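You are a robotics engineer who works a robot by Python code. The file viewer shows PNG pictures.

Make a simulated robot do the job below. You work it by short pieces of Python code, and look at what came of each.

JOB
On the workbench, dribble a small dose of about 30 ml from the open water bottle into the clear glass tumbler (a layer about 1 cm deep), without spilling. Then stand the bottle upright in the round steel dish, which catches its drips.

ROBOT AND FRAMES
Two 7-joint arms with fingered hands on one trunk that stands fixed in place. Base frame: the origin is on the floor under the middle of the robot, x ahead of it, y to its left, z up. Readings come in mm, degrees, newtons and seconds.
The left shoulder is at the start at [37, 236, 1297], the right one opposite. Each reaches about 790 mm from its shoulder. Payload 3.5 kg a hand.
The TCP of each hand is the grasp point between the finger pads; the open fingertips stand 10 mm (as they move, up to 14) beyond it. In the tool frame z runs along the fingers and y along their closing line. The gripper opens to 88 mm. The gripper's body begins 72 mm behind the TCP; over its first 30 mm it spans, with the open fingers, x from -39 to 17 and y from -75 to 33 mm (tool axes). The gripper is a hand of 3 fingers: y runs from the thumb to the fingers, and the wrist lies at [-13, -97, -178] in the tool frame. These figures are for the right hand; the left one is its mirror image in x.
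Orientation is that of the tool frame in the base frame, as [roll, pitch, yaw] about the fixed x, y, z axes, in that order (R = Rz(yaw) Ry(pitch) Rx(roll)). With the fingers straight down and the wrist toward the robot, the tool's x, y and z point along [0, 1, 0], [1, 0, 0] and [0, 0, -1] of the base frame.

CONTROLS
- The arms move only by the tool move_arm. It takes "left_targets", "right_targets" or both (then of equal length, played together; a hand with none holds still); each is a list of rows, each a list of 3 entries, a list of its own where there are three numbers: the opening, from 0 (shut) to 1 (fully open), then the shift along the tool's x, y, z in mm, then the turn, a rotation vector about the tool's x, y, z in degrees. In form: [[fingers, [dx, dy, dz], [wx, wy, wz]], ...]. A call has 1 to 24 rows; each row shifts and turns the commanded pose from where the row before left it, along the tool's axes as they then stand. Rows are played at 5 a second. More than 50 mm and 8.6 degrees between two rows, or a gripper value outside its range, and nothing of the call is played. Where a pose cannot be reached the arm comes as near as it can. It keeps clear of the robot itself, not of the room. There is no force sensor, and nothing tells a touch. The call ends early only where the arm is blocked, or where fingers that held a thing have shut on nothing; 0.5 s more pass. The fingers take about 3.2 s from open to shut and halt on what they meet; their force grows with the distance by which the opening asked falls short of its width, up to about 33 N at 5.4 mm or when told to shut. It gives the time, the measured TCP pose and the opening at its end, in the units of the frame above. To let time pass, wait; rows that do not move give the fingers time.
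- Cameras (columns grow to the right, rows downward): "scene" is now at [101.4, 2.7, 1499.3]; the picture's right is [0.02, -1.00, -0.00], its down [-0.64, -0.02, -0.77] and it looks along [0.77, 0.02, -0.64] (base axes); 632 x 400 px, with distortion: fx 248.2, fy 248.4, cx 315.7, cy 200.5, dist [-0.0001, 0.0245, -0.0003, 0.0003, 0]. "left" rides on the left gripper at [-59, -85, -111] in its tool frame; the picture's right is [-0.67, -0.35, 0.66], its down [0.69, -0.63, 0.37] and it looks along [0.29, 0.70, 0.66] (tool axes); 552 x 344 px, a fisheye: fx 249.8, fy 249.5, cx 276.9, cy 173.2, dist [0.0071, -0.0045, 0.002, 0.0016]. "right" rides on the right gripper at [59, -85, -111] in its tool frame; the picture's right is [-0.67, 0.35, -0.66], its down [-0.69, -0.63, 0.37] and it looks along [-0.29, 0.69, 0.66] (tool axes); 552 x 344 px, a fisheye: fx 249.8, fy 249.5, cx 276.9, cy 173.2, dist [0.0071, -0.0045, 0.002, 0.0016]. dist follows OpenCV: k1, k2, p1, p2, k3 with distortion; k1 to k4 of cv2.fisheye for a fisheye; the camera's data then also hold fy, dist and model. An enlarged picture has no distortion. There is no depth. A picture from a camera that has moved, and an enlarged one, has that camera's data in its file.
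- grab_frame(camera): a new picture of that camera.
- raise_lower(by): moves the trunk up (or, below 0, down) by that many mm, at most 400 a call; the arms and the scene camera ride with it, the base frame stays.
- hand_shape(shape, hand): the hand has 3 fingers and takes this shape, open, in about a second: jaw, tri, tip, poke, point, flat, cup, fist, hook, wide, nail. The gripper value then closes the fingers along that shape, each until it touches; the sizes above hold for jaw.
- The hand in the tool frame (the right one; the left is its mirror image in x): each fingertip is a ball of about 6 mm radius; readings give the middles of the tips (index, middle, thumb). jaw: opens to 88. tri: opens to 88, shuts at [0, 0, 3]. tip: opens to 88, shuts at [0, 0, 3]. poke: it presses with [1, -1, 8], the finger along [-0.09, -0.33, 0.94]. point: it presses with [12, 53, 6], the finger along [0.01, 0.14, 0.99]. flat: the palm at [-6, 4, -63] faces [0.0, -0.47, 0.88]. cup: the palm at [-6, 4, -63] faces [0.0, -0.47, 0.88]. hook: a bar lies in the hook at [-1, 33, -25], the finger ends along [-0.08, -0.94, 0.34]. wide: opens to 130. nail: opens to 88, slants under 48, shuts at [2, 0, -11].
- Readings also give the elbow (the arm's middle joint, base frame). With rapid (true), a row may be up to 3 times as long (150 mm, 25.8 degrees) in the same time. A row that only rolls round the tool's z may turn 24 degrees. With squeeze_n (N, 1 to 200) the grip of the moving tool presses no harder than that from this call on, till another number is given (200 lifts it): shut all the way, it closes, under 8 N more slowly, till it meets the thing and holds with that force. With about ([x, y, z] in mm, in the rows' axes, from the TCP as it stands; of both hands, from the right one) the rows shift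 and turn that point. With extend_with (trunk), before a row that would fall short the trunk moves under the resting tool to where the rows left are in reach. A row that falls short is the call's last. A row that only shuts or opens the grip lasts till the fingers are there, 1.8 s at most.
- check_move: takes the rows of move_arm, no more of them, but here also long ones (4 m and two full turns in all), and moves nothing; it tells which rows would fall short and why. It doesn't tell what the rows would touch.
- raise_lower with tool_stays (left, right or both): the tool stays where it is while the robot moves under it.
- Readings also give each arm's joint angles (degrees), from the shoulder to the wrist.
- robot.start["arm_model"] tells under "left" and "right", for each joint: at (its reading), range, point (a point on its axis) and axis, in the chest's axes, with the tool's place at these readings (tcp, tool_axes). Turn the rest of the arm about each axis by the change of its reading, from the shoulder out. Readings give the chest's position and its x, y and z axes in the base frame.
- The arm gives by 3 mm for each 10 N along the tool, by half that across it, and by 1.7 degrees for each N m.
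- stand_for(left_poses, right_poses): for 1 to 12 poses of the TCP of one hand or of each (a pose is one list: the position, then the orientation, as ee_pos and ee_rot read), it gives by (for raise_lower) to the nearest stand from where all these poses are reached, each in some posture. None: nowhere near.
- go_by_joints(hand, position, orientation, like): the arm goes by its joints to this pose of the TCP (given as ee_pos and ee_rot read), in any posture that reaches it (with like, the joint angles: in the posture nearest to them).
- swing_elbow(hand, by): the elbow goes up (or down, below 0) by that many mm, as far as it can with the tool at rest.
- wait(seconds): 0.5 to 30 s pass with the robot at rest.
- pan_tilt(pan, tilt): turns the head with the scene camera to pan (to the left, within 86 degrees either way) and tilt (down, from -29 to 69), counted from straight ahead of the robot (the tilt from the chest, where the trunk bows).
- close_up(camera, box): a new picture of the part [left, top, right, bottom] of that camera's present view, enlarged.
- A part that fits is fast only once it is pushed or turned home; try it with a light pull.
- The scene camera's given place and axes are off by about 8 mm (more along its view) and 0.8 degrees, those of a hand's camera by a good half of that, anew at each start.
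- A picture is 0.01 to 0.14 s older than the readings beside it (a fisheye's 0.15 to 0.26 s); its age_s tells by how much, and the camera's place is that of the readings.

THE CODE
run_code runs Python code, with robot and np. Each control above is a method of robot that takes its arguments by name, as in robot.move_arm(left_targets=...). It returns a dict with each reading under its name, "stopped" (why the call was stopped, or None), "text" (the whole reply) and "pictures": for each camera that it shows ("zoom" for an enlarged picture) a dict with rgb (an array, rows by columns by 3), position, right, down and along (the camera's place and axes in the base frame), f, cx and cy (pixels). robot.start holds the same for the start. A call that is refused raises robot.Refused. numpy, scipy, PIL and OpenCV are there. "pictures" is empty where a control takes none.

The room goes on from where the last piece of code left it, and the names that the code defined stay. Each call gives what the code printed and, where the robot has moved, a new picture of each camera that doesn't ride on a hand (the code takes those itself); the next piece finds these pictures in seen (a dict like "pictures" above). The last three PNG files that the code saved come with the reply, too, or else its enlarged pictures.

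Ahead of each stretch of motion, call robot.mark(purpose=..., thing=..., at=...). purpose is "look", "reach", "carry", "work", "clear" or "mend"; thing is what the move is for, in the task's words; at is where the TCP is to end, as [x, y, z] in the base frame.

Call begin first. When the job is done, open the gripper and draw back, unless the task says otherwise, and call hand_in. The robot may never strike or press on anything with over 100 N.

Request:
begin()

```text
The code runs in /workdir/runs/start0.
time_s: 0.0
left_ee_pos: [515.0, 238.4, 1254.8]
left_ee_rot: [-179.9, 0.1, 90.1]
left_opening: 87.4
left_shape: jaw
left_fingertips: [[-5.4, 49.7, 1.8], [8.6, 49.9, 2.7], [-0.1, -49.7, 0.6]]
left_joint angles: [71.9, 64.4, -37.8, 105.1, 104.1, -113.2, 86.6]
left_elbow: [254.0, 449.9, 1308.5]
right_ee_pos: [481.4, -210.8, 1284.4]
right_ee_rot: [-179.9, 0.0, 90.1]
right_opening: 87.8
right_shape: jaw
right_fingertips: [[5.5, 49.6, 1.5], [-9.6, 49.8, 3.4], [-0.8, -49.9, 0.7]]
right_joint angles: [153.4, 63.8, -143.7, 110.7, 118.3, -47.4, 70.0]
right_elbow: [155.0, -372.9, 1558.7]
trunk travel left (down, up): [-359.0, 96.0]
chest position: [-19.2, 1.4, 1283.3]
chest axes: [[0.9996, 0.0, -0.028], [0.0, 1.0, -0.0003], [0.028, 0.0003, 0.9996]]
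head pan, tilt: [1.4, 37.9]
at 0 s; pictures: scene
```

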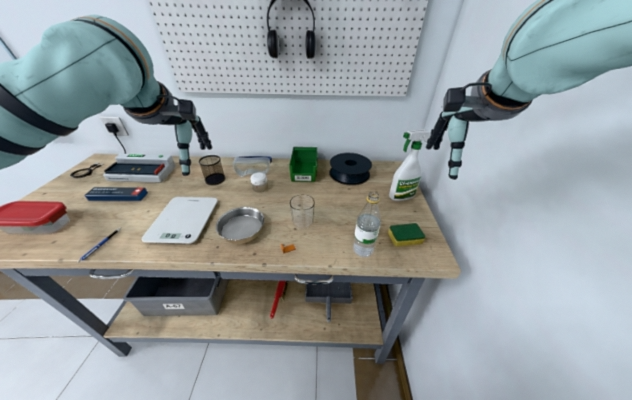

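```python
import json
print(robot.start.keys())
print(robot.start['arm_model'])
p=robot.start['pictures']['scene']
print({k:v for k,v in p.items() if k!='rgb'})
from PIL import Image
Z=[]
for i,b in enumerate([[200,150,440,290],[335,180,405,265],[270,180,335,260]]):
    r=robot.close_up(camera='scene',box=b)
    z=r['pictures']['zoom'];Z.append(z)
    print({k:v for k,v in z.items() if k!='rgb'},z['rgb'].shape)
    Image.fromarray(z['rgb']).save(f'z{i}.png')
```

```text
dict_keys(['stopped', 'text', 'time_s', 'left_ee_pos', 'left_ee_rot', 'left_opening', 'left_shape', 'left_fingertips', 'left_joint angles', 'left_elbow', 'right_ee_pos', 'right_ee_rot', 'right_opening', 'right_shape', 'right_fingertips', 'right_joint angles', 'right_elbow', 'trunk travel left (down, up)', 'chest position', 'chest axes', 'head pan, tilt', 'pictures', 'arm_model'])
{'left': {'at': [71.9, 64.42, -37.81, 105.15, 104.07, -113.18, 86.57], 'range': [[-66.0, 170.0], [-23.0, 147.0], [-147.0, 147.0], [2.0, 144.0], [-164.0, 164.0], [-164.0, 164.0], [-172.0, 172.0]], 'point': [[37.1, 172.7, 1.2], [56.0, 236.0, 14.4], [114.3, 305.0, 15.9], [269.8, 449.2, 32.9], [336.7, 396.8, 77.2], [430.1, 249.5, 163.1], [464.4, 249.5, 120.2]], 'axis': [[0.0007, -0.9553, -0.2958], [0.3086, -0.2812, 0.9087], [-0.6454, -0.7636, -0.0171], [0.3628, -0.2868, -0.8866], [-0.4801, 0.7579, -0.4417], [-0.9873, -0.0527, -0.1496], [-0.6249, -0.0003, 0.7807]], 'slides': [False, False, False, False, False, False, False], 'tcp': [532.1, 236.8, -11.8], 'tool_axes': [[-0.0009, 1.0, -0.0004], [0.9996, 0.001, 0.0292], [0.0292, -0.0004, -0.9996]]}, 'right': {'at': [153.45, 63.82, -143.72, 110.72, 118.33, -47.44, 69.99], 'range': [[-66.0, 170.0], [-23.0, 147.0], [-147.0, 147.0], [2.0, 144.0], [-164.0, 164.0], [-164.0, 164.0], [-172.0, 172.0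]], 'point': [[37.1, -173.4, 1.1], [45.9, -229.6, 37.1], [73.5, -276.0, 109.6], [164.2, -372.7, 276.0], [250.1, -332.1, 262.6], [395.2, -224.9, 190.3], [429.5, -224.9, 147.3]], 'axis': [[-0.0007, -0.9554, 0.2953], [0.8955, -0.132, -0.425], [0.3052, -0.5131, 0.8022], [-0.2687, 0.7618, 0.5895], [0.7465, 0.5515, -0.3723], [0.9478, -0.2963, 0.118], [0.625, 0.0002, -0.7806]], 'slides': [False, False, False, False, False, False, False], 'tcp': [497.2, -212.2, 15.4], 'tool_axes': [[0.0, 1.0, 0.0002], [0.9996, 0.0, 0.0293], [0.0293, 0.0002, -0.9996]]}}
{'position': array([ 101.4,    2.7, 1499.3]), 'right': array([ 2.450e-02, -9.997e-01, -4.000e-04]), 'down': array([-0.6361, -0.0153, -0.7715]), 'along': array([ 0.7712,  0.0192, -0.6363]), 'f': 248.2, 'cx': 315.7, 'cy': 200.5, 'fy': 248.4, 'dist': array([-0.0001,  0.0245, -0.0003,  0.0003,  0.    ]), 'model': 'radial', 'age_s': 0.048}
{'position': array([ 101.4,    2.7, 1499.3]), 'right': array([ 2.450e-02, -9.997e-01, -4.000e-04]), 'down': array([-0.6361, -0.0153, -0.7715]), 'along': array([ 0.7712,  0.0192, -0.6363]), 'f': 654.5, 'cx': 304.7, 'cy': 146.3, 'age_s': 0.048} (396, 632, 3)
{'position': array([ 101.4,    2.7, 1499.3]), 'right': array([ 2.450e-02, -9.997e-01, -4.000e-04]), 'down': array([-0.6361, -0.0153, -0.7715]), 'along': array([ 0.7712,  0.0192, -0.6363]), 'f': 1157.2, 'cx': 63.0, 'cy': 95.3, 'age_s': 0.048} (396, 632, 3)
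{'position': array([ 101.4,    2.7, 1499.3]), 'right': array([ 2.450e-02, -9.997e-01, -4.000e-04]), 'down': array([-0.6361, -0.0153, -0.7715]), 'along': array([ 0.7712,  0.0192, -0.6363]), 'f': 1228.9, 'cx': 381.4, 'cy': 101.2, 'age_s': 0.048} (396, 632, 3)
at 0 s; pictures: z0.png, z1.png, z2.png
```

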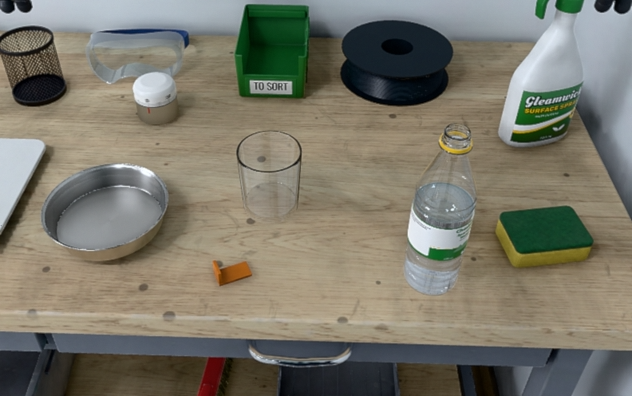

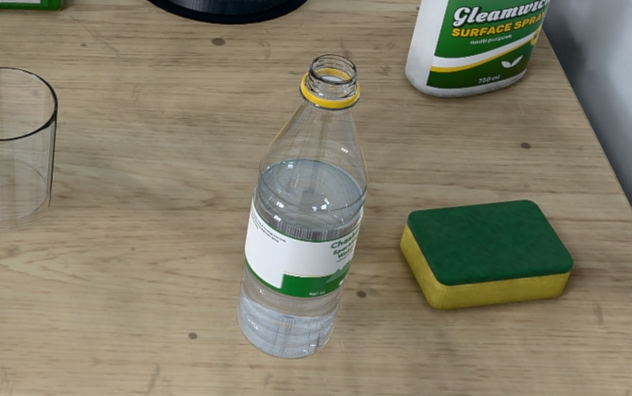

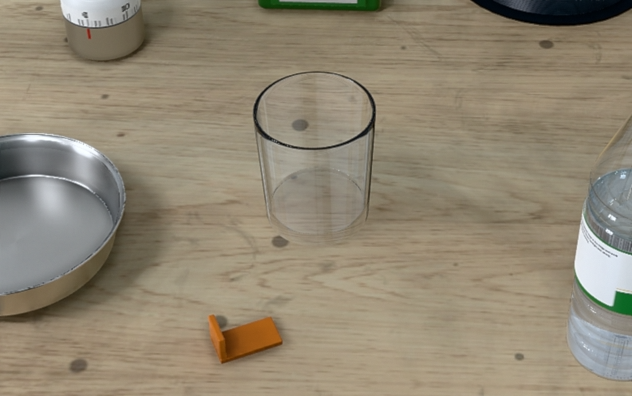

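```python
H={}
for c in ['left','right']:
    r=robot.grab_frame(camera=c); z=r['pictures'][c];H[c]=z
    print({k:v for k,v in z.items() if k!='rgb'},z['rgb'].shape)
    Image.fromarray(z['rgb']).resize((1104,688),Image.LANCZOS).save(f'{c}.png')
S0=robot.start['pictures']['scene']
Image.fromarray(S0['rgb']).resize((1264,800),Image.LANCZOS).save('s.png')
```

```text
{'position': array([ 431.6,  177.7, 1366.5]), 'right': array([-0.3497, -0.6705, -0.6543]), 'down': array([-0.6313,  0.6847, -0.3641]), 'along': array([ 0.6921,  0.2858, -0.6628]), 'f': 249.8, 'cx': 276.9, 'cy': 173.2, 'fy': 249.5, 'dist': array([ 0.0071, -0.0045,  0.002 ,  0.0016]), 'model': 'fisheye', 'age_s': 0.231} (344, 552, 3)
{'position': array([ 395.5, -150.9, 1394. ]), 'right': array([ 0.3494, -0.6696,  0.6554]), 'down': array([-0.6296, -0.6858, -0.3649]), 'along': array([ 0.6939, -0.2852, -0.6612]), 'f': 249.8, 'cx': 276.9, 'cy': 173.2, 'fy': 249.5, 'dist': array([ 0.0071, -0.0045,  0.002 ,  0.0016]), 'model': 'fisheye', 'age_s': 0.153} (344, 552, 3)
at 0 s; pictures: left.png, right.png, s.png
```

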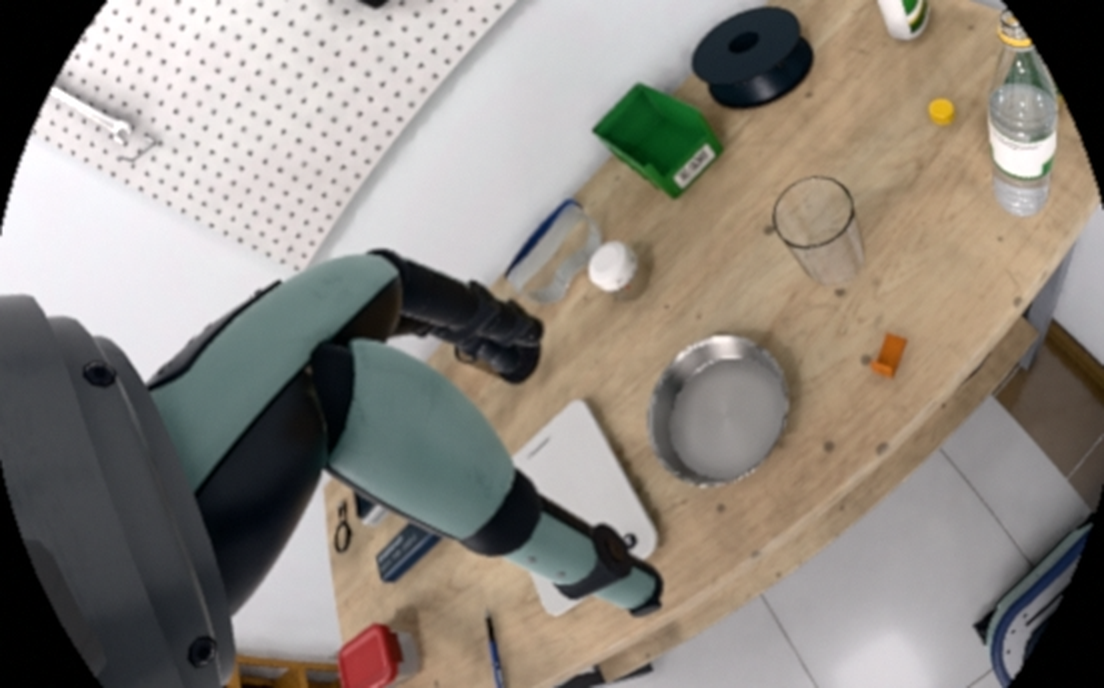

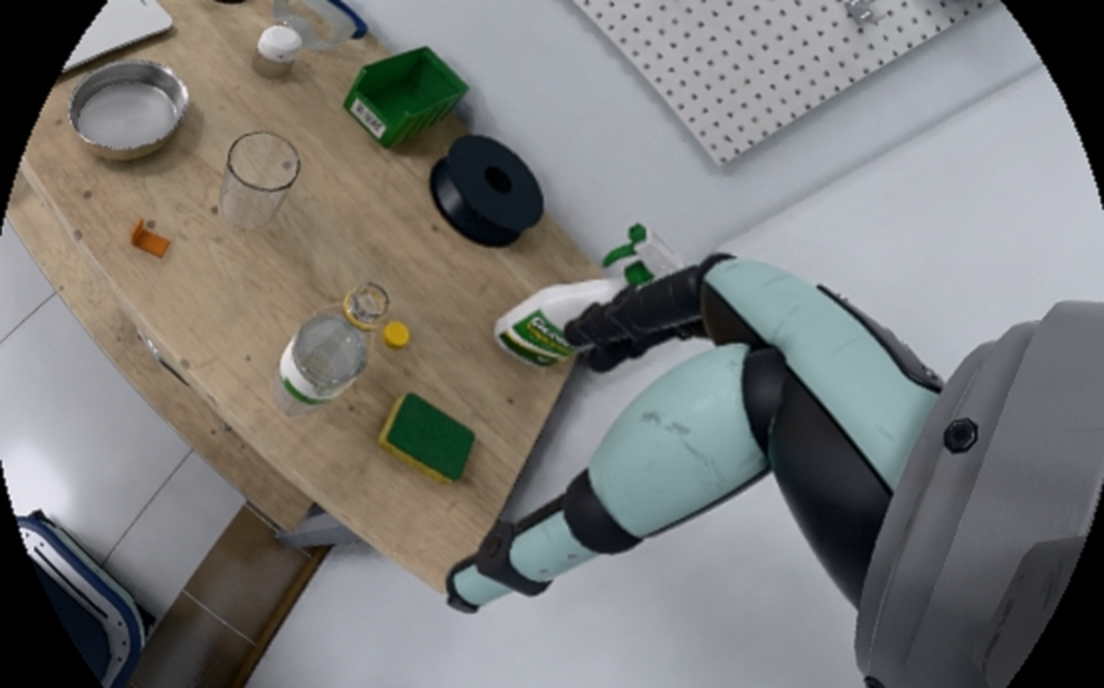

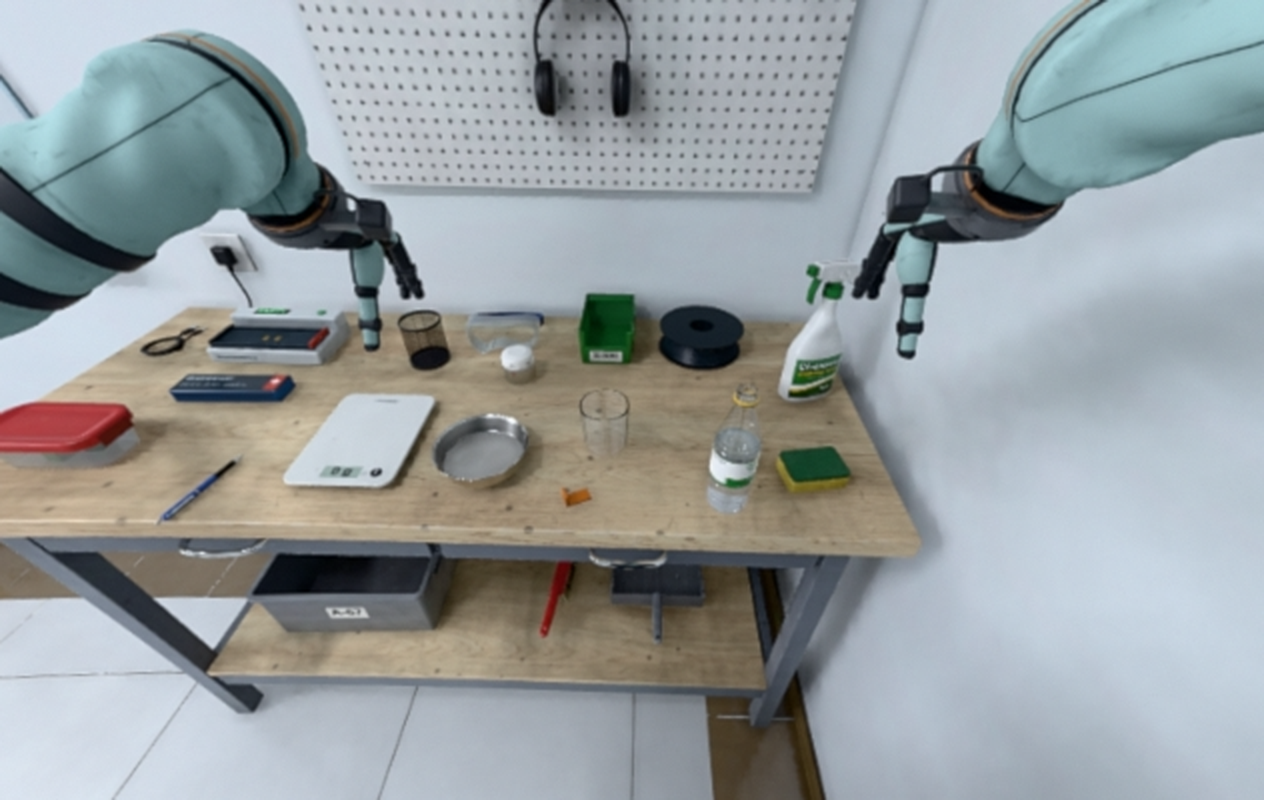

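```python
import cv2
def ray(c,u,v):
    f=c['f'];fy=c.get('fy',f)
    K=np.array([[f,0,c['cx']],[0,fy,c['cy']],[0,0,1.]])
    pt=np.array([[[u,v]]],float)
    m=c.get('model')
    if m=='fisheye': x,y=cv2.fisheye.undistortPoints(pt,K,np.array(c['dist'],float))[0,0]
    elif m=='radial': x,y=cv2.undistortPoints(pt,K,np.array(c['dist'],float))[0,0]
    else: x,y=(u-c['cx'])/f,(v-c['cy'])/fy
    d=c['right']*x+c['down']*y+c['along']
    return np.array(c['position'],float),d/np.linalg.norm(d)
def proj(c,P):
    P=np.atleast_2d(np.array(P,float))-c['position']
    Q=np.stack([P@c['right'],P@c['down'],P@c['along']],1)
    f=c['f'];fy=c.get('fy',f)
    K=np.array([[f,0,c['cx']],[0,fy,c['cy']],[0,0,1.]])
    m=c.get('model')
    if m=='fisheye': return cv2.fisheye.projectPoints(Q[None],np.zeros(3),np.zeros(3),K,np.array(c['dist'],float))[0][0]
    d=np.array(c['dist'],float) if m=='radial' else np.zeros(5)
    return cv2.projectPoints(Q,np.zeros(3),np.zeros(3),K,d)[0][:,0]
def tri(obs):
    A=np.zeros((3,3));b=np.zeros(3);R=[ray(*o) for o in obs]
    for o,d in R:
        M=np.eye(3)-np.outer(d,d);A+=M;b+=M@o
    P=np.linalg.solve(A,b)
    return P.round(1),[round(float(np.linalg.norm(np.cross(P-o,d))),1) for o,d in R]
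def onz(c,u,v,z):
    o,d=ray(c,u,v);return (o+d*(z-o[2])/d[2]).round(1)
def cu(cam,box,name=None,scale=2):
    z=robot.close_up(camera=cam,box=[int(round(b)) for b in box])['pictures']['zoom']
    if name:
        im=Image.fromarray(z['rgb']);im.resize((im.width*scale,im.height*scale),Image.LANCZOS).save(name)
    return z
LZ=cu('left',[315,60,475,250],'lz.png')
RZ=cu('right',[20,15,180,140],'rz.png')
RB=cu('right',[120,130,240,215],'rb.png')
for z in (LZ,RZ,RB):print({k:v for k,v in z.items() if k!='rgb'},z['rgb'].shape)
```

```text
{'position': array([ 431.6,  177.7, 1366.5]), 'right': array([-0.3497, -0.6705, -0.6543]), 'down': array([-0.6313,  0.6847, -0.3641]), 'along': array([ 0.6921,  0.2858, -0.6628]), 'f': 526.7, 'cx': -58.4, 'cy': 335.9, 'age_s': 0.231} (552, 552, 3)
{'position': array([ 395.5, -150.9, 1394. ]), 'right': array([ 0.3494, -0.6696,  0.6554]), 'down': array([-0.6296, -0.6858, -0.3649]), 'along': array([ 0.6939, -0.2852, -0.6612]), 'f': 275.5, 'cx': 590.6, 'cy': 590.6, 'age_s': 0.153} (552, 552, 3)
{'position': array([ 395.5, -150.9, 1394. ]), 'right': array([ 0.3494, -0.6696,  0.6554]), 'down': array([-0.6296, -0.6858, -0.3649]), 'along': array([ 0.6939, -0.2852, -0.6612]), 'f': 945.1, 'cx': 692.6, 'cy': 279.0, 'age_s': 0.153} (552, 552, 3)
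at 0 s; pictures: lz.png, rz.png, rb.png
```

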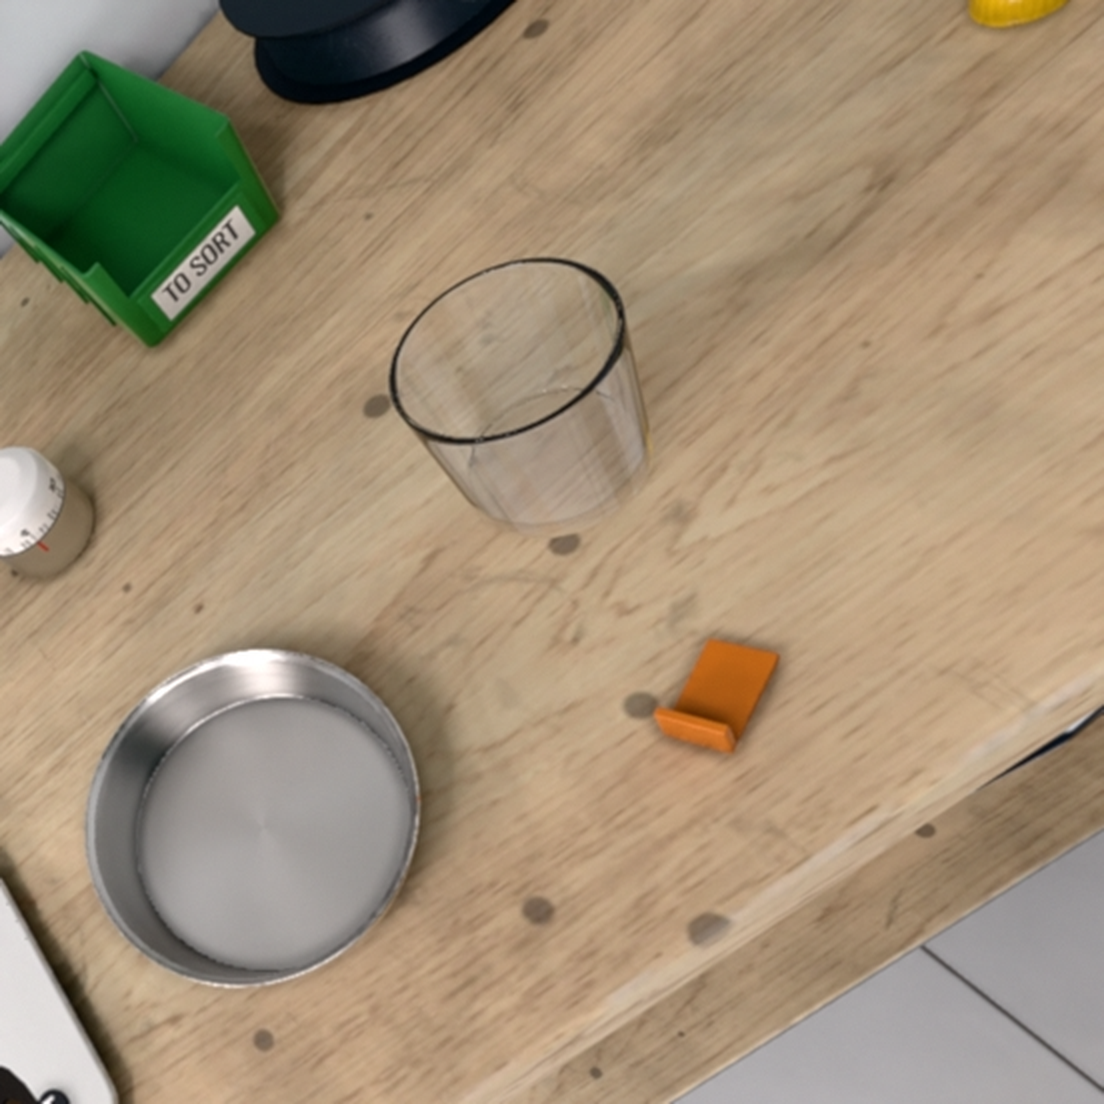

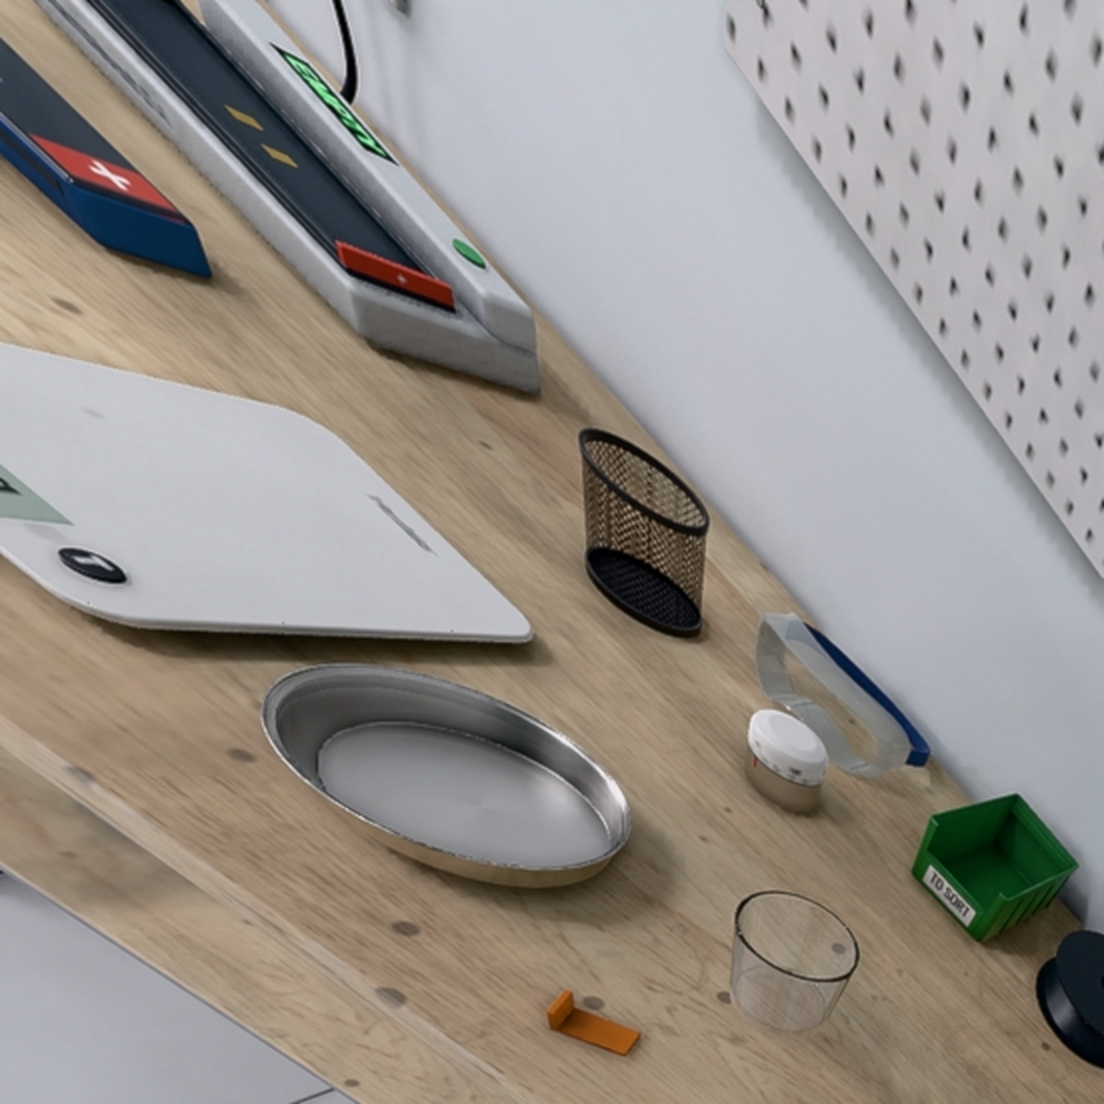

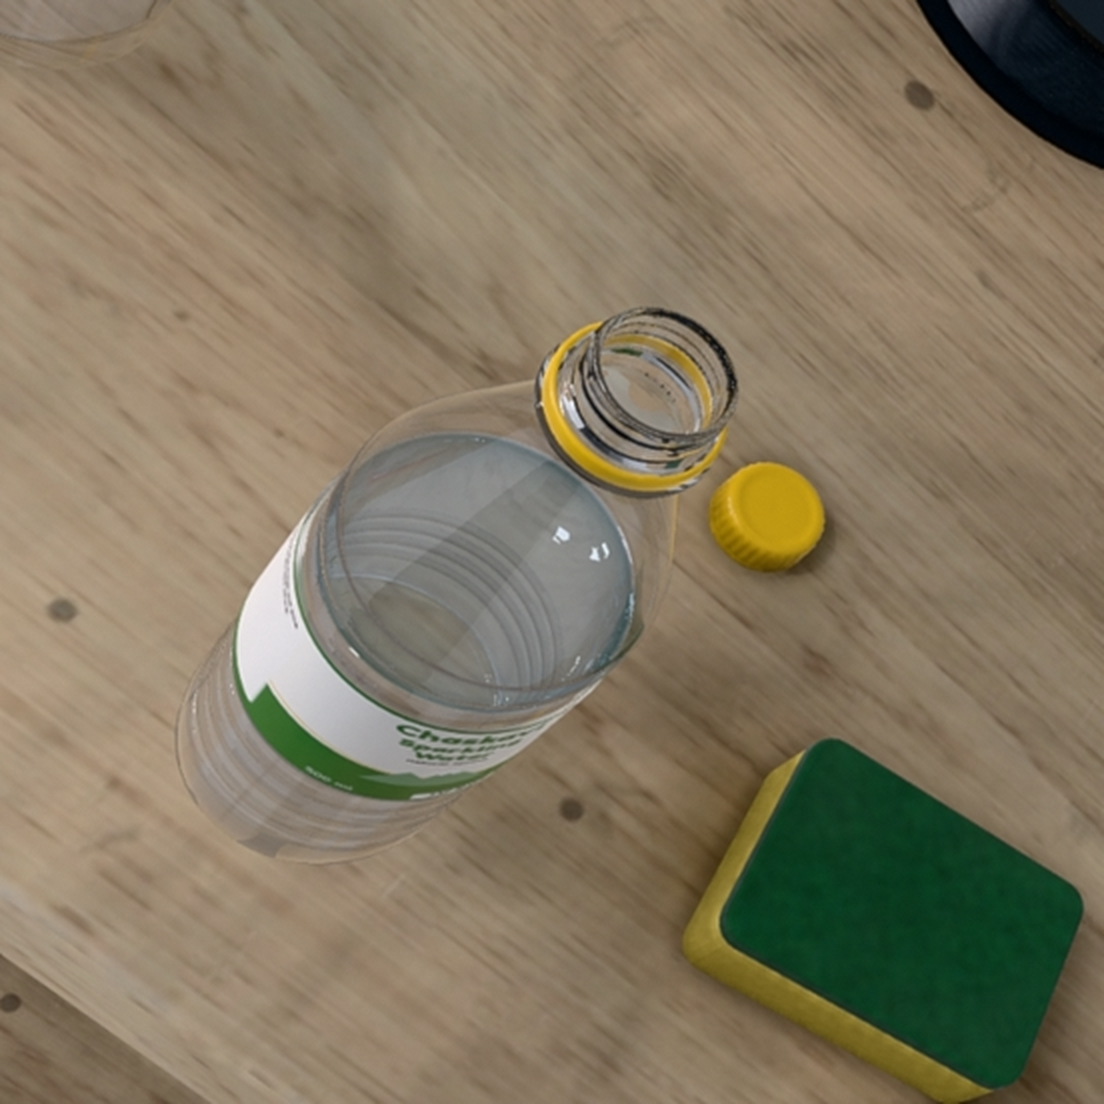

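```python
def h(c,u,v): return (c,(u+.5)/2-.5,(v+.5)/2-.5)
K={1:[h(LZ,564,544),h(RZ,725,997),(Z[2],280,241)],
2:[h(LZ,377,406),h(RZ,838,948),(Z[2],299,125)],
3:[h(LZ,641,705),h(RZ,593,1002),(Z[2],220,321)],
4:[h(LZ,538,910),h(RZ,405,928),(Z[2],78,366)],
5:[h(LZ,708,928),h(RZ,390,996),(Z[0],169,316)],
6:[h(LZ,263,1040),h(RZ,240,755),(Z[0],46,269)],
7:[h(RB,571,809),(Z[1],361,294)],
8:[h(RB,62,609),(Z[1],193,336)],
9:[h(LZ,535,29),h(RB,919,95),(Z[1],218,42)]}
for k,o in K.items(): print(k,tri(o),tri(o[:2]))
print('mouth',tri([h(RB,665,377),(Z[1],333,69)]))
SB=cu('scene',[345,186,393,262],'sb.png')
SG=cu('scene',[275,188,330,236],'sg.png')
LB=cu('left',[485,0,545,112],'lb.png')
```

```text
1 (array([673.1,  78.5, 904.9]), [3.1, 3.4, 6.2]) (array([673.4,  75.2, 904.2]), [0.5, 0.5])
2 (array([789.2,  75.8, 909. ]), [3.0, 2.2, 5.0]) (array([788.9,  73.1, 910.1]), [0.5, 0.5])
3 (array([602.1, 110. , 905.5]), [2.9, 3.4, 6.0]) (array([602.3, 106.9, 904. ]), [0.5, 0.5])
4 (array([565.8, 190.6, 903.7]), [3.4, 3.6, 6.7]) (array([565.8, 187.3, 902.2]), [0.2, 0.2])
5 (array([529.4, 154.5, 902.8]), [3.5, 3.5, 6.7]) (array([529.5, 150.9, 902. ]), [0.3, 0.3])
6 (array([588.2, 309.1, 903.4]), [3.3, 3.7, 6.8]) (array([588. , 306.3, 901.3]), [0.4, 0.4])
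7 (array([ 633.6, -192.8,  884.5]), [3.5, 3.5]) (array([ 633.6, -192.8,  884.5]), [3.5, 3.5])
8 (array([591.5, -73.9, 887.5]), [3.4, 3.4]) (array([591.5, -73.9, 887.5]), [3.4, 3.4])
9 (array([ 898.1, -115.8,  907.5]), [3.0, 3.7, 6.5]) (array([ 899.2, -119. ,  908.5]), [0.5, 0.5])
mouth (array([ 604.5, -136.3, 1103.1]), [3.5, 3.5])
at 0 s; pictures: sb.png, sg.png, lb.png
```

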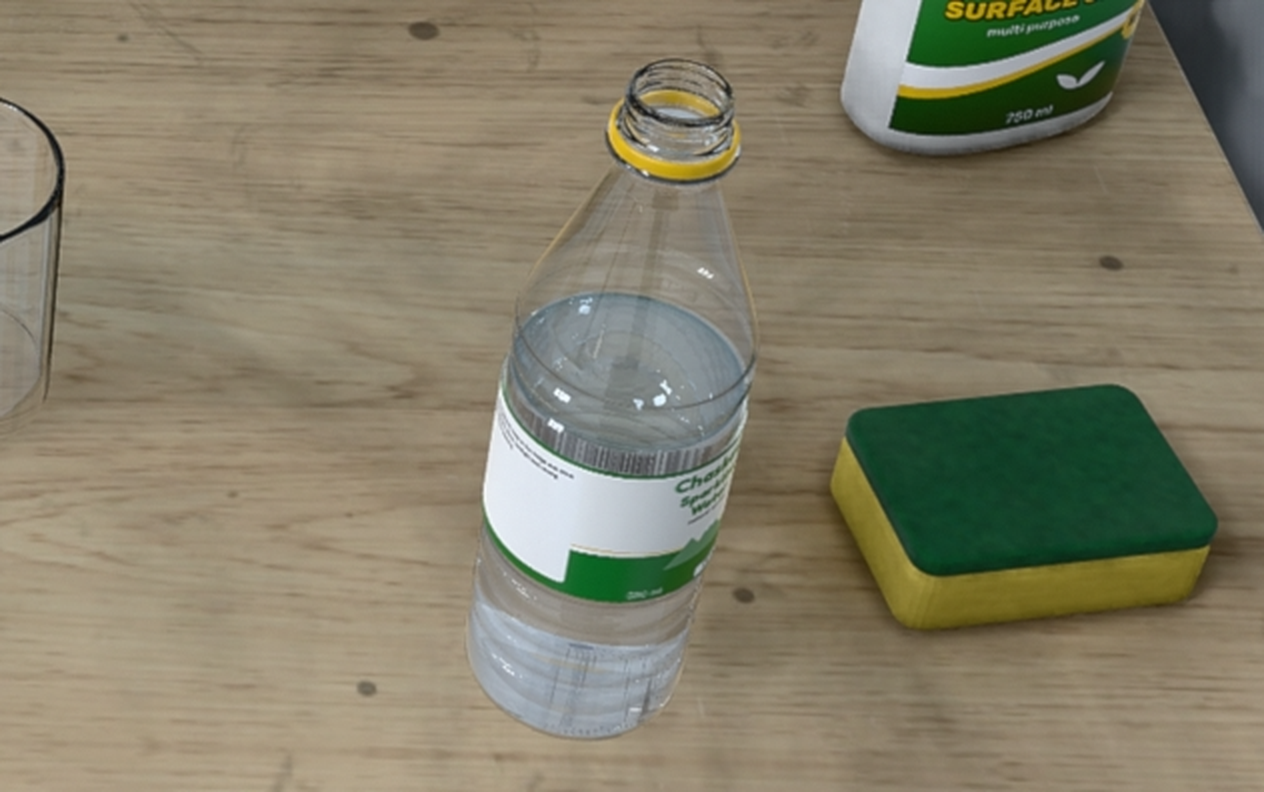

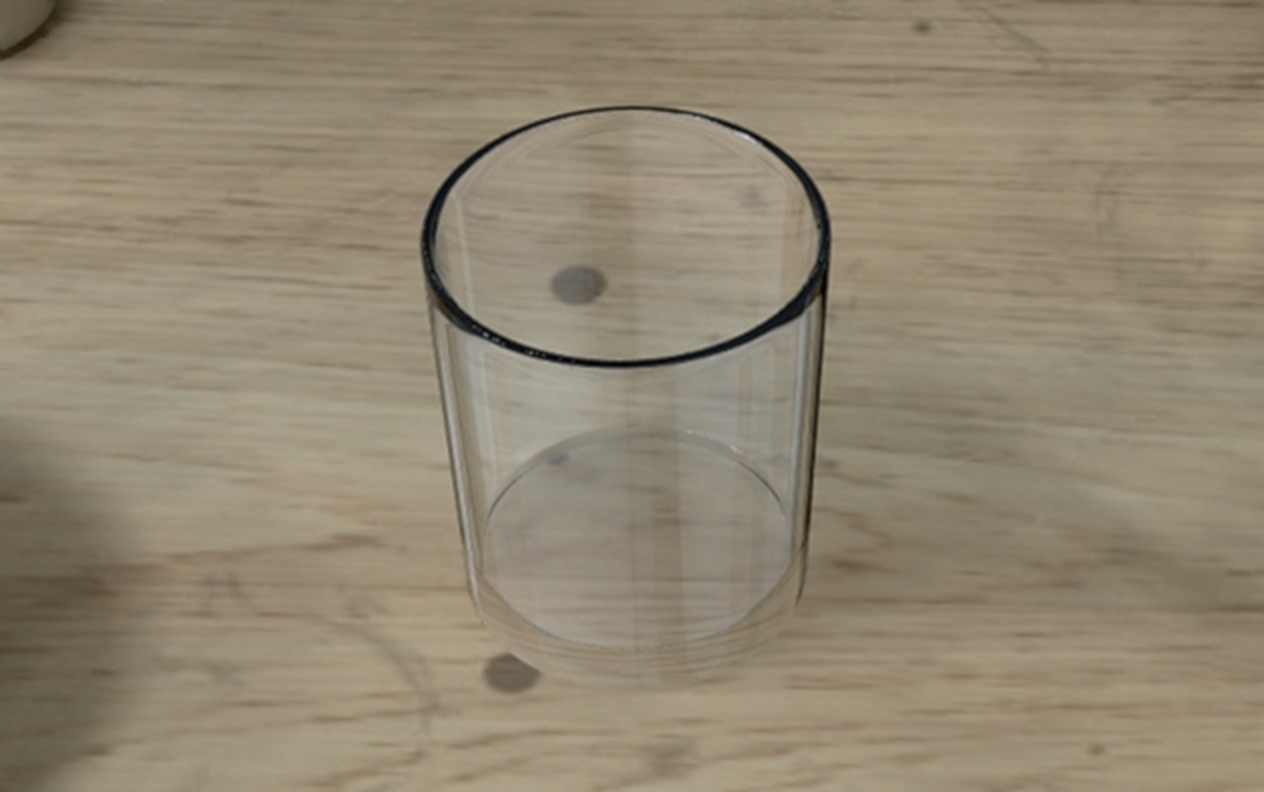

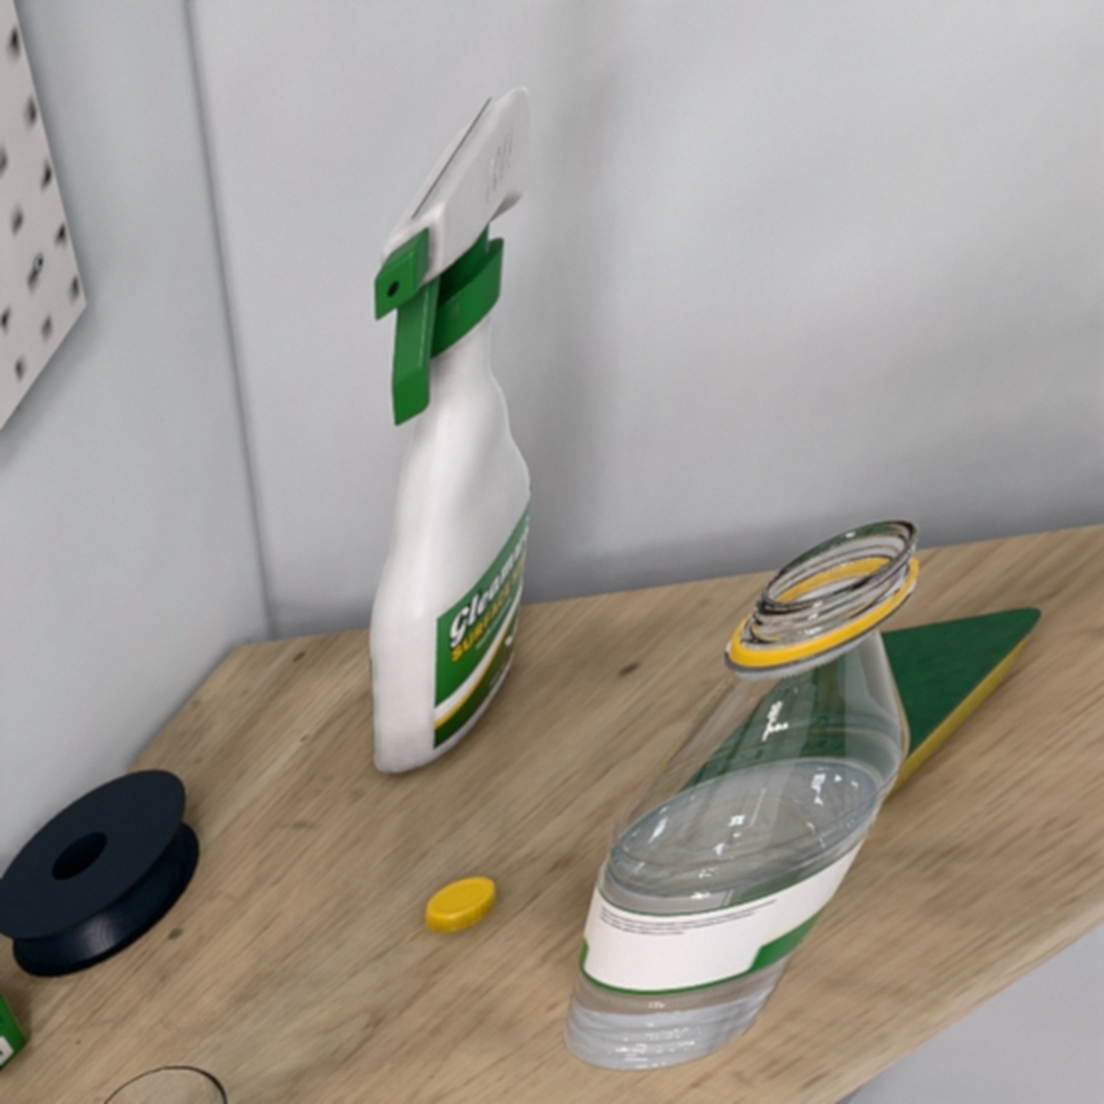

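```python
from scipy.spatial.transform import Rotation as Rot
from PIL import ImageDraw
st=robot.start
def pose(r,hand='right'): return np.array(r[hand+'_ee_pos'],float),Rot.from_euler('xyz',r[hand+'_ee_rot'],degrees=True).as_matrix()
def tips(r,hand):
    p,R=pose(r,hand);return np.array(r[hand+'_fingertips'])@R.T+p
def over(c,curves=[],pts=[],scale=2):
    im=Image.fromarray(c['rgb']);im=im.resize((im.width*scale,im.height*scale),Image.LANCZOS);d=ImageDraw.Draw(im)
    for C in curves:
        uv=(proj(c,C)+.5)*scale-.5
        for u,v in uv:d.ellipse([u-1,v-1,u+1,v+1],fill=(255,0,0))
    for P in pts:
        u,v=(proj(c,P)[0]+.5)*scale-.5;d.line([u-6,v,u+6,v],fill=(255,0,255));d.line([u,v-6,u,v+6],fill=(255,0,255))
    return im
def ball(c,P,r):
    d=P-c['position'];d/=np.linalg.norm(d);a=np.cross(d,[0,0,1.]);a/=np.linalg.norm(a);b=np.cross(d,a)
    t=np.linspace(0,2*np.pi,24,endpoint=False)[:,None];return P+r*(a*np.cos(t)+b*np.sin(t))
SL=cu('scene',[165,130,225,182]);SR=cu('scene',[415,132,475,184])
def hc(ims):
    W=sum(i.width for i in ims);o=Image.new('RGB',(W,max(i.height for i in ims)));x=0
    for i in ims:o.paste(i,(x,0));x+=i.width
    return o
over(SL,[ball(SL,P,6) for P in tips(st,'left')],tips(st,'left')).save('a.png')
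over(SR,[ball(SR,P,6) for P in tips(st,'right')],tips(st,'right')).save('b.png')
LT=cu('left',[215,150,375,315]);RT=cu('right',[180,150,340,315])
hc([over(LT,[ball(LT,P,6) for P in tips(st,'left')],tips(st,'left'),1),over(RT,[ball(RT,P,6) for P in tips(st,'right')],tips(st,'right'),1)]).save('c.png')
for c,hn in((SL,'left'),(SR,'right')):print((proj(c,tips(st,hn))+.5)*2-.5)
```

```text
[[871.59655295 283.17260019]
 [772.81391284 287.50640223]
 [526.54735868 677.09878782]]
[[445.93737747 203.55581119]
 [564.2748916  218.13318843]
 [840.31295135 647.09099964]]
at 0 s; pictures: a.png, b.png, c.png
```

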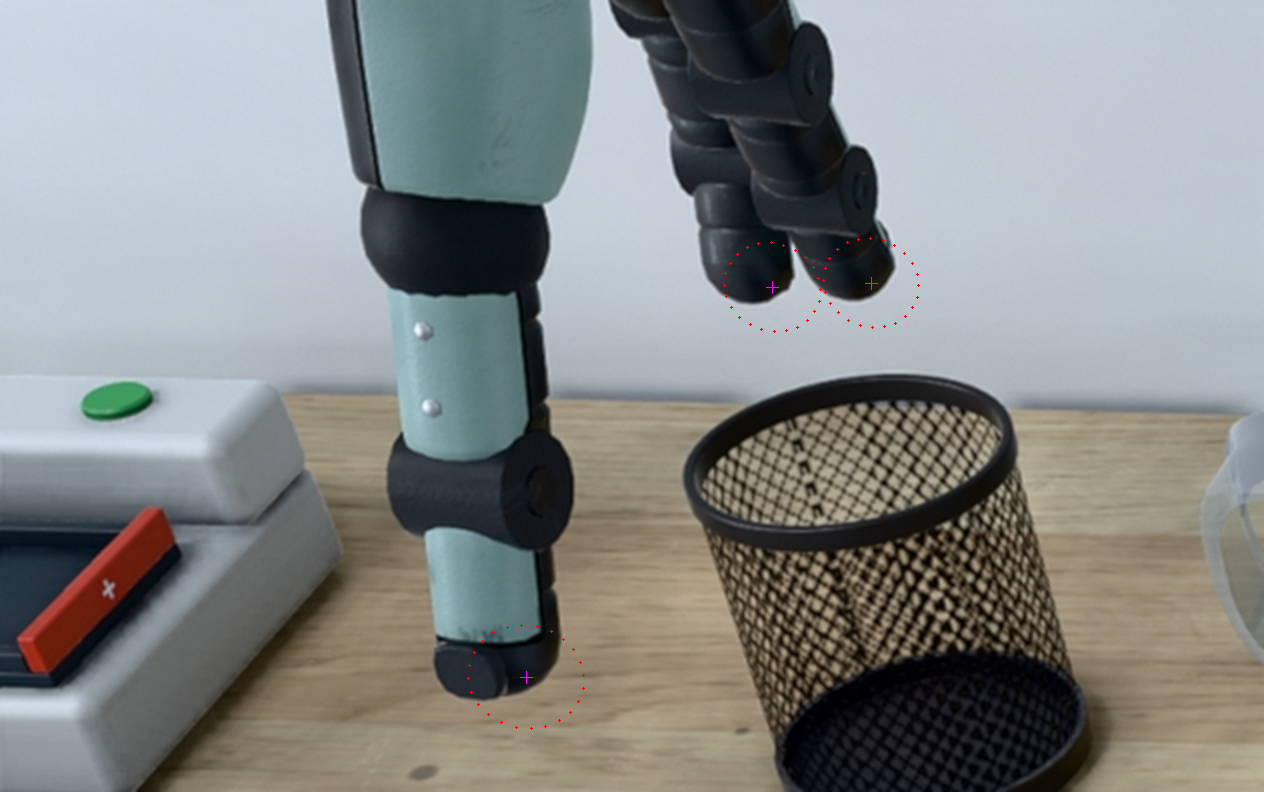

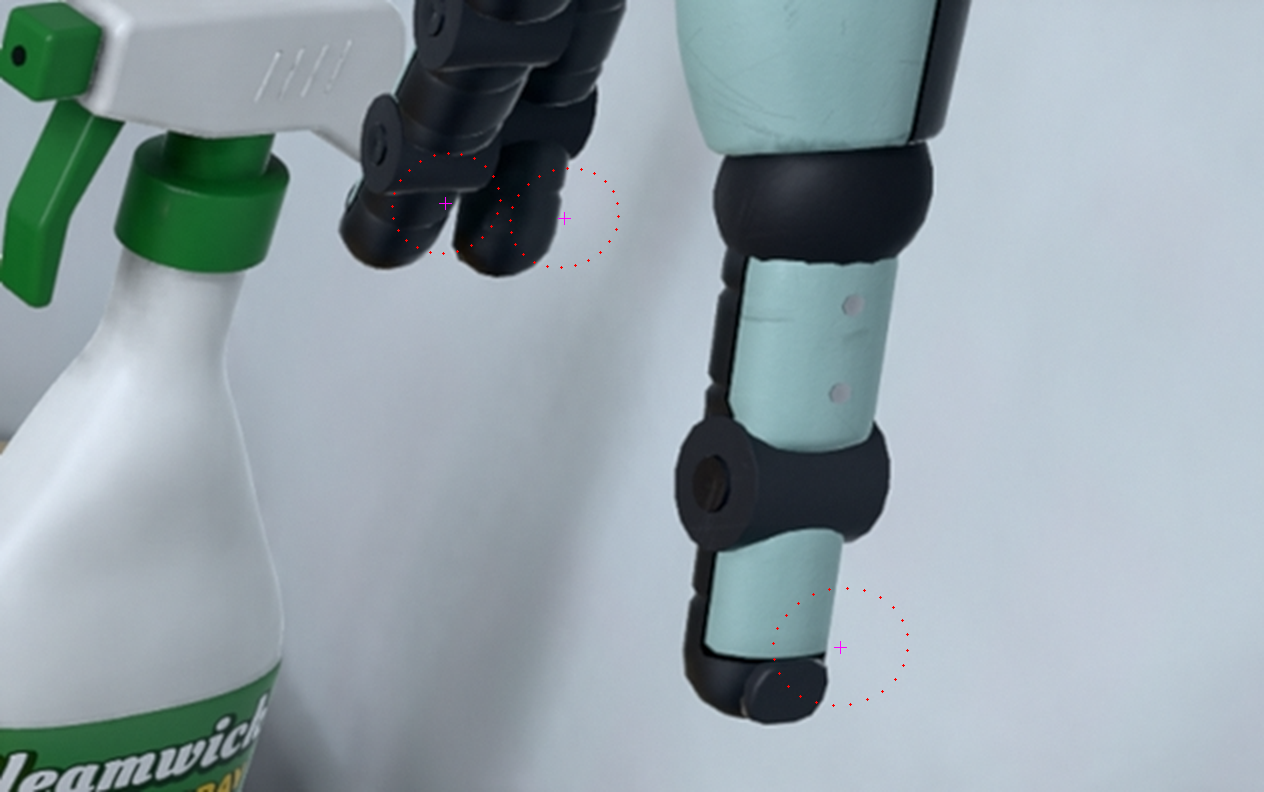

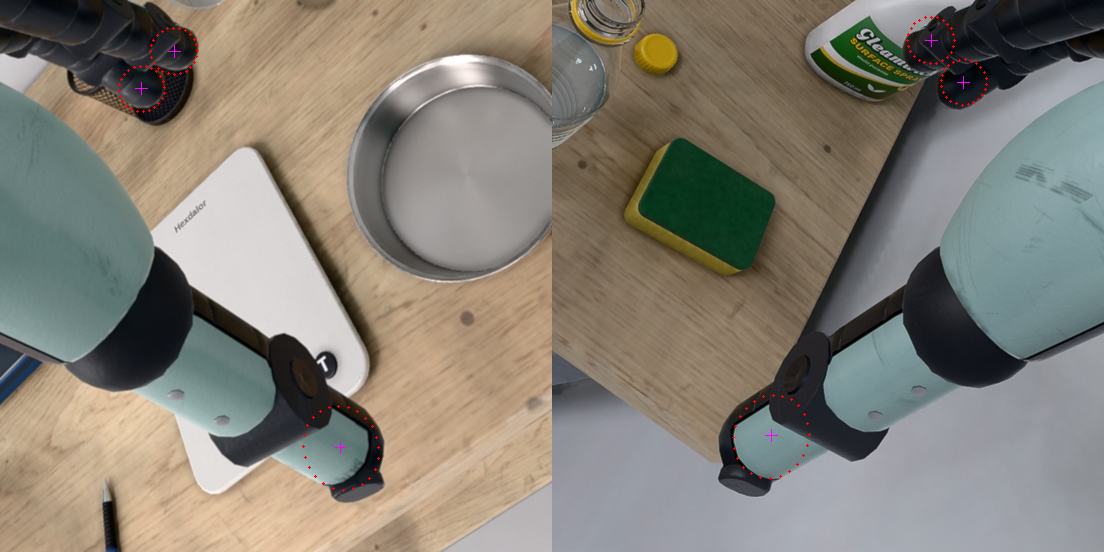

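```python
from scipy.optimize import least_squares
for c in Z+[SB,SG,SL,SR,S0]:c['id']='scene'
for c in [LZ,LB,LT,H['left']]:c['id']='left'
for c in [RZ,RB,RT,H['right']]:c['id']='right'
def corr(c,x):
    A=np.stack([c['right'],c['down'],c['along']],1)
    B=A@Rot.from_rotvec(np.radians(x[3:6])).as_matrix()
    d=dict(c);d['position']=c['position']+A@x[:3];d['right'],d['down'],d['along']=B.T;return d
K[1][2]=h(SG,511,674);K[2][2]=h(SG,578,285)
K[7]=[h(RB,571,809),h(SB,743,595)];K[8]=[h(RB,62,609),h(SB,367,688)]
K[9]=[h(LZ,535,29),h(RB,919,95),h(SB,424,31),h(LB,176,934)]
K[10]=[h(SB,1110,263),h(LB,630,669),(RT,827-552,149)]
tl=tips(st,'left');tr=tips(st,'right')
KN=[(tl[0],h(SL,848,256)),(tl[1],h(SL,747,259)),(tl[2],h(SL,499,645)),(tr[0],h(SR,392,219)),(tr[1],h(SR,506,227)),(tr[2],h(SR,752,657)),
(tl[0],(LT,173,50)),(tl[1],(LT,141,87)),(tr[0],(RT,928-552,44)),(tr[1],(RT,962-552,87))]
ids={'scene':0,'left':6,'right':12}
ks=list(K)
def resid(x):
    r=[]
    def rr(P,o,s):
        c=corr(o[0],x[ids[o[0]['id']]:][:6]);oo,d=ray(c,o[1],o[2]);return np.cross(P-oo,d)/s
    for i,k in enumerate(ks):
        P=np.array([x[19+2*i],x[20+2*i],x[18]])
        for o in K[k]:r+=list(rr(P,o,.5))
    for P,o in KN:r+=list(rr(P,o,.8))
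    r+=list(x[0:3]/[5,5,7])+list(x[3:6]/.5)+list(x[6:9]/2.7)+list(x[9:12]/.3)+list(x[12:15]/2.7)+list(x[15:18]/.3)
    return np.array(r)
x0=np.r_[np.zeros(18),904,np.concatenate([tri(K[k])[0][:2] for k in ks])]
s=least_squares(resid,x0,diff_step=None,x_scale=1)
X=s.x;print(X[:19].round(2),np.abs(s.fun).max(),s.cost)
print(np.sqrt(np.diag(np.linalg.inv(s.jac.T@s.jac)))[:21].round(2))
def C(c): return corr(c,X[ids[c['id']]:][:6])
def fitcirc(obs,x0,fixz=None):
    def f(x):
        r=[]
        for c,u,v in obs:
            o,d=ray(C(c),u,v);z=x[2] if fixz is None else fixz;P=o+d*(z-o[2])/d[2];r.append(np.hypot(*(P[:2]-x[:2]))-x[3])
        if fixz is not None:r.append(x[2]-fixz)
        return r
    s=least_squares(f,x0);return s.x.round(1),np.abs(s.fun).max().round(2)
def hs(c,l):return [h(c,*p) for p in l]
print('glass rim',fitcirc(hs(SG,[(421,245),(632,105),(831,238),(625,368),(500,136),(760,134)])+hs(LZ,[(389,382),(540,257),(627,320),(460,445),(560,415),(450,286)])+hs(RZ,[(734,921),(778,891),(859,955),(822,982)]),[700,50,990,38]))
print('glass floor',fitcirc(hs(SG,[(484,535),(640,425),(790,540),(635,649)])+hs(LZ,[(470,460),(575,388),(520,402)]),[700,50,915,32]))
print('dish rim',fitcirc(hs(LZ,[(86,835),(260,649),(422,800),(240,988),(150,692),(370,928)])+hs(RZ,[(261,712),(335,663),(632,822),(540,874)])+[(Z[0],41,214),(Z[0],169,195),(Z[0],120,164),(Z[0],90,252)],[650,200,935,70]))
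print('dish floor',fitcirc(hs(LZ,[(138,835),(280,696),(408,800),(250,971)])+hs(RZ,[(318,760),(390,723),(611,830)])+[(Z[0],57,225),(Z[0],120,185)],[650,200,905,60]))
print('mouth',fitcirc(hs(SB,[(627,92),(680,58),(735,95),(682,127)])+hs(RB,[(593,360),(650,306),(739,390),(680,446)])+hs(LB,[(762,600),(900,520),(918,535),(780,612),(830,536),(850,594)]),[600,-136,1110,13]))
print('water',fitcirc(hs(SB,[(615,293),(520,335),(735,345),(635,449),(540,415)])+hs(RB,[(450,433),(636,600),(318,565),(560,462)])+hs(LB,[(605,872),(820,759),(882,790),(700,790)]),[600,-136,1040,32]))
```

```text
[ 5.0000e+00  2.1500e+00 -3.9100e+00  5.0000e-02  1.3000e-01 -6.0000e-01
  4.8000e-01 -4.6000e-01  4.4000e-01 -3.8000e-01 -1.2000e-01  2.0000e-02
  1.4200e+00 -1.9500e+00 -1.1000e+00 -3.9000e-01 -2.6000e-01 -1.0000e-02
  9.0136e+02] 2.4328053265249423 26.563151788739937
[1.79 1.23 0.72 0.14 0.16 0.07 0.82 0.73 1.89 0.14 0.17 0.11 0.8  0.78
 1.72 0.16 0.16 0.09 3.08 2.76 0.78]
glass rim (array([703.6,  53.7, 992.3,  39.9]), np.float64(1.08))
glass floor (array([701.5,  53.7, 913.9,  32.1]), np.float64(0.8))
dish rim (array([656.4, 249.2, 939.9,  75.4]), np.float64(1.68))
dish floor (array([656.8, 249.4, 912.1,  63.6]), np.float64(1.64))
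mouth (array([ 595.2, -138.6, 1113.1,   13.3]), np.float64(1.45))
water (array([ 594.6, -139. , 1019.8,   30.5]), np.float64(2.57))
at 0 s; pictures: none, as the robot has not moved
```

```python
np.set_printoptions(suppress=True,precision=2,linewidth=160)
TZ=902.;BC=np.array([595.,-138.7])
def circ(c,z,r,n=72):
    t=np.linspace(0,2*np.pi,n,endpoint=False);return np.stack([c[0]+r*np.cos(t),c[1]+r*np.sin(t),z+0*t],1)
def axd(c,u,v,cen=BC):
    o,d=ray(C(c),u,v);t=((cen-o[:2])@d[:2])/(d[:2]@d[:2]);P=o+t*d
    e=P[:2]-cen
    return round(float(np.sign(d[0]*e[1]-d[1]*e[0])*np.hypot(*e)),1),round(P[2]-TZ,1)
for p in [(467,630),(482,515),(499,385),(513,335),(530,275),(570,220),(612,168),(720,185),(742,260),(758,320),(755,370),(746,410),(712,560),(683,670)]:print(p,axd(*h(SB,*p)))
for p in [(175,730),(236,620),(305,515),(345,468),(635,645),(595,688),(480,783),(430,822)]:print('RB',p,axd(*h(RB,*p)))
for p in [(566,1025),(580,955),(597,880),(612,840),(905,760),(865,845),(815,925),(760,1015)]:print('LB',p,axd(*h(LB,*p)))
SB2=cu('scene',[350,188,392,230],'sb2.png')
SB3=cu('scene',[346,212,388,260],'sb3.png')
LB2=cu('left',[490,30,535,80],'lb2.png')
for c in (SB2,SB3):c['id']='scene'
LB2['id']='left'
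```

```text
(467, 630) (30.9, np.float64(3.1))
(482, 515) (31.8, np.float64(52.8))
(499, 385) (32.8, np.float64(104.3))
(513, 335) (31.2, np.float64(123.2))
(530, 275) (29.3, np.float64(145.1))
(570, 220) (21.6, np.float64(165.5))
(612, 168) (13.6, np.float64(184.4))
(720, 185) (-12.9, np.float64(185.6))
(742, 260) (-22.1, np.float64(163.6))
(758, 320) (-29.3, np.float64(145.6))
(755, 370) (-31.6, np.float64(128.7))
(746, 410) (-31.7, np.float64(114.1))
(712, 560) (-32.5, np.float64(55.6))
(683, 670) (-31.9, np.float64(7.9))
RB (175, 730) (27.6, np.float64(-38.9))
RB (236, 620) (31.2, np.float64(38.8))
RB (305, 515) (32.3, np.float64(100.2))
RB (345, 468) (31.4, np.float64(125.4))
RB (635, 645) (-31.1, np.float64(139.5))
RB (595, 688) (-32.5, np.float64(115.9))
RB (480, 783) (-32.1, np.float64(44.8))
RB (430, 822) (-31.6, np.float64(9.0))
LB (566, 1025) (29.3, np.float64(5.5))
LB (580, 955) (31.0, np.float64(59.8))
LB (597, 880) (31.8, np.float64(106.8))
LB (612, 840) (30.5, np.float64(127.4))
LB (905, 760) (-32.0, np.float64(137.0))
LB (865, 845) (-34.0, np.float64(102.2))
LB (815, 925) (-33.3, np.float64(62.4))
LB (760, 1015) (-32.6, np.float64(5.1))
at 0 s; pictures: sb2.png, sb3.png, lb2.png
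```

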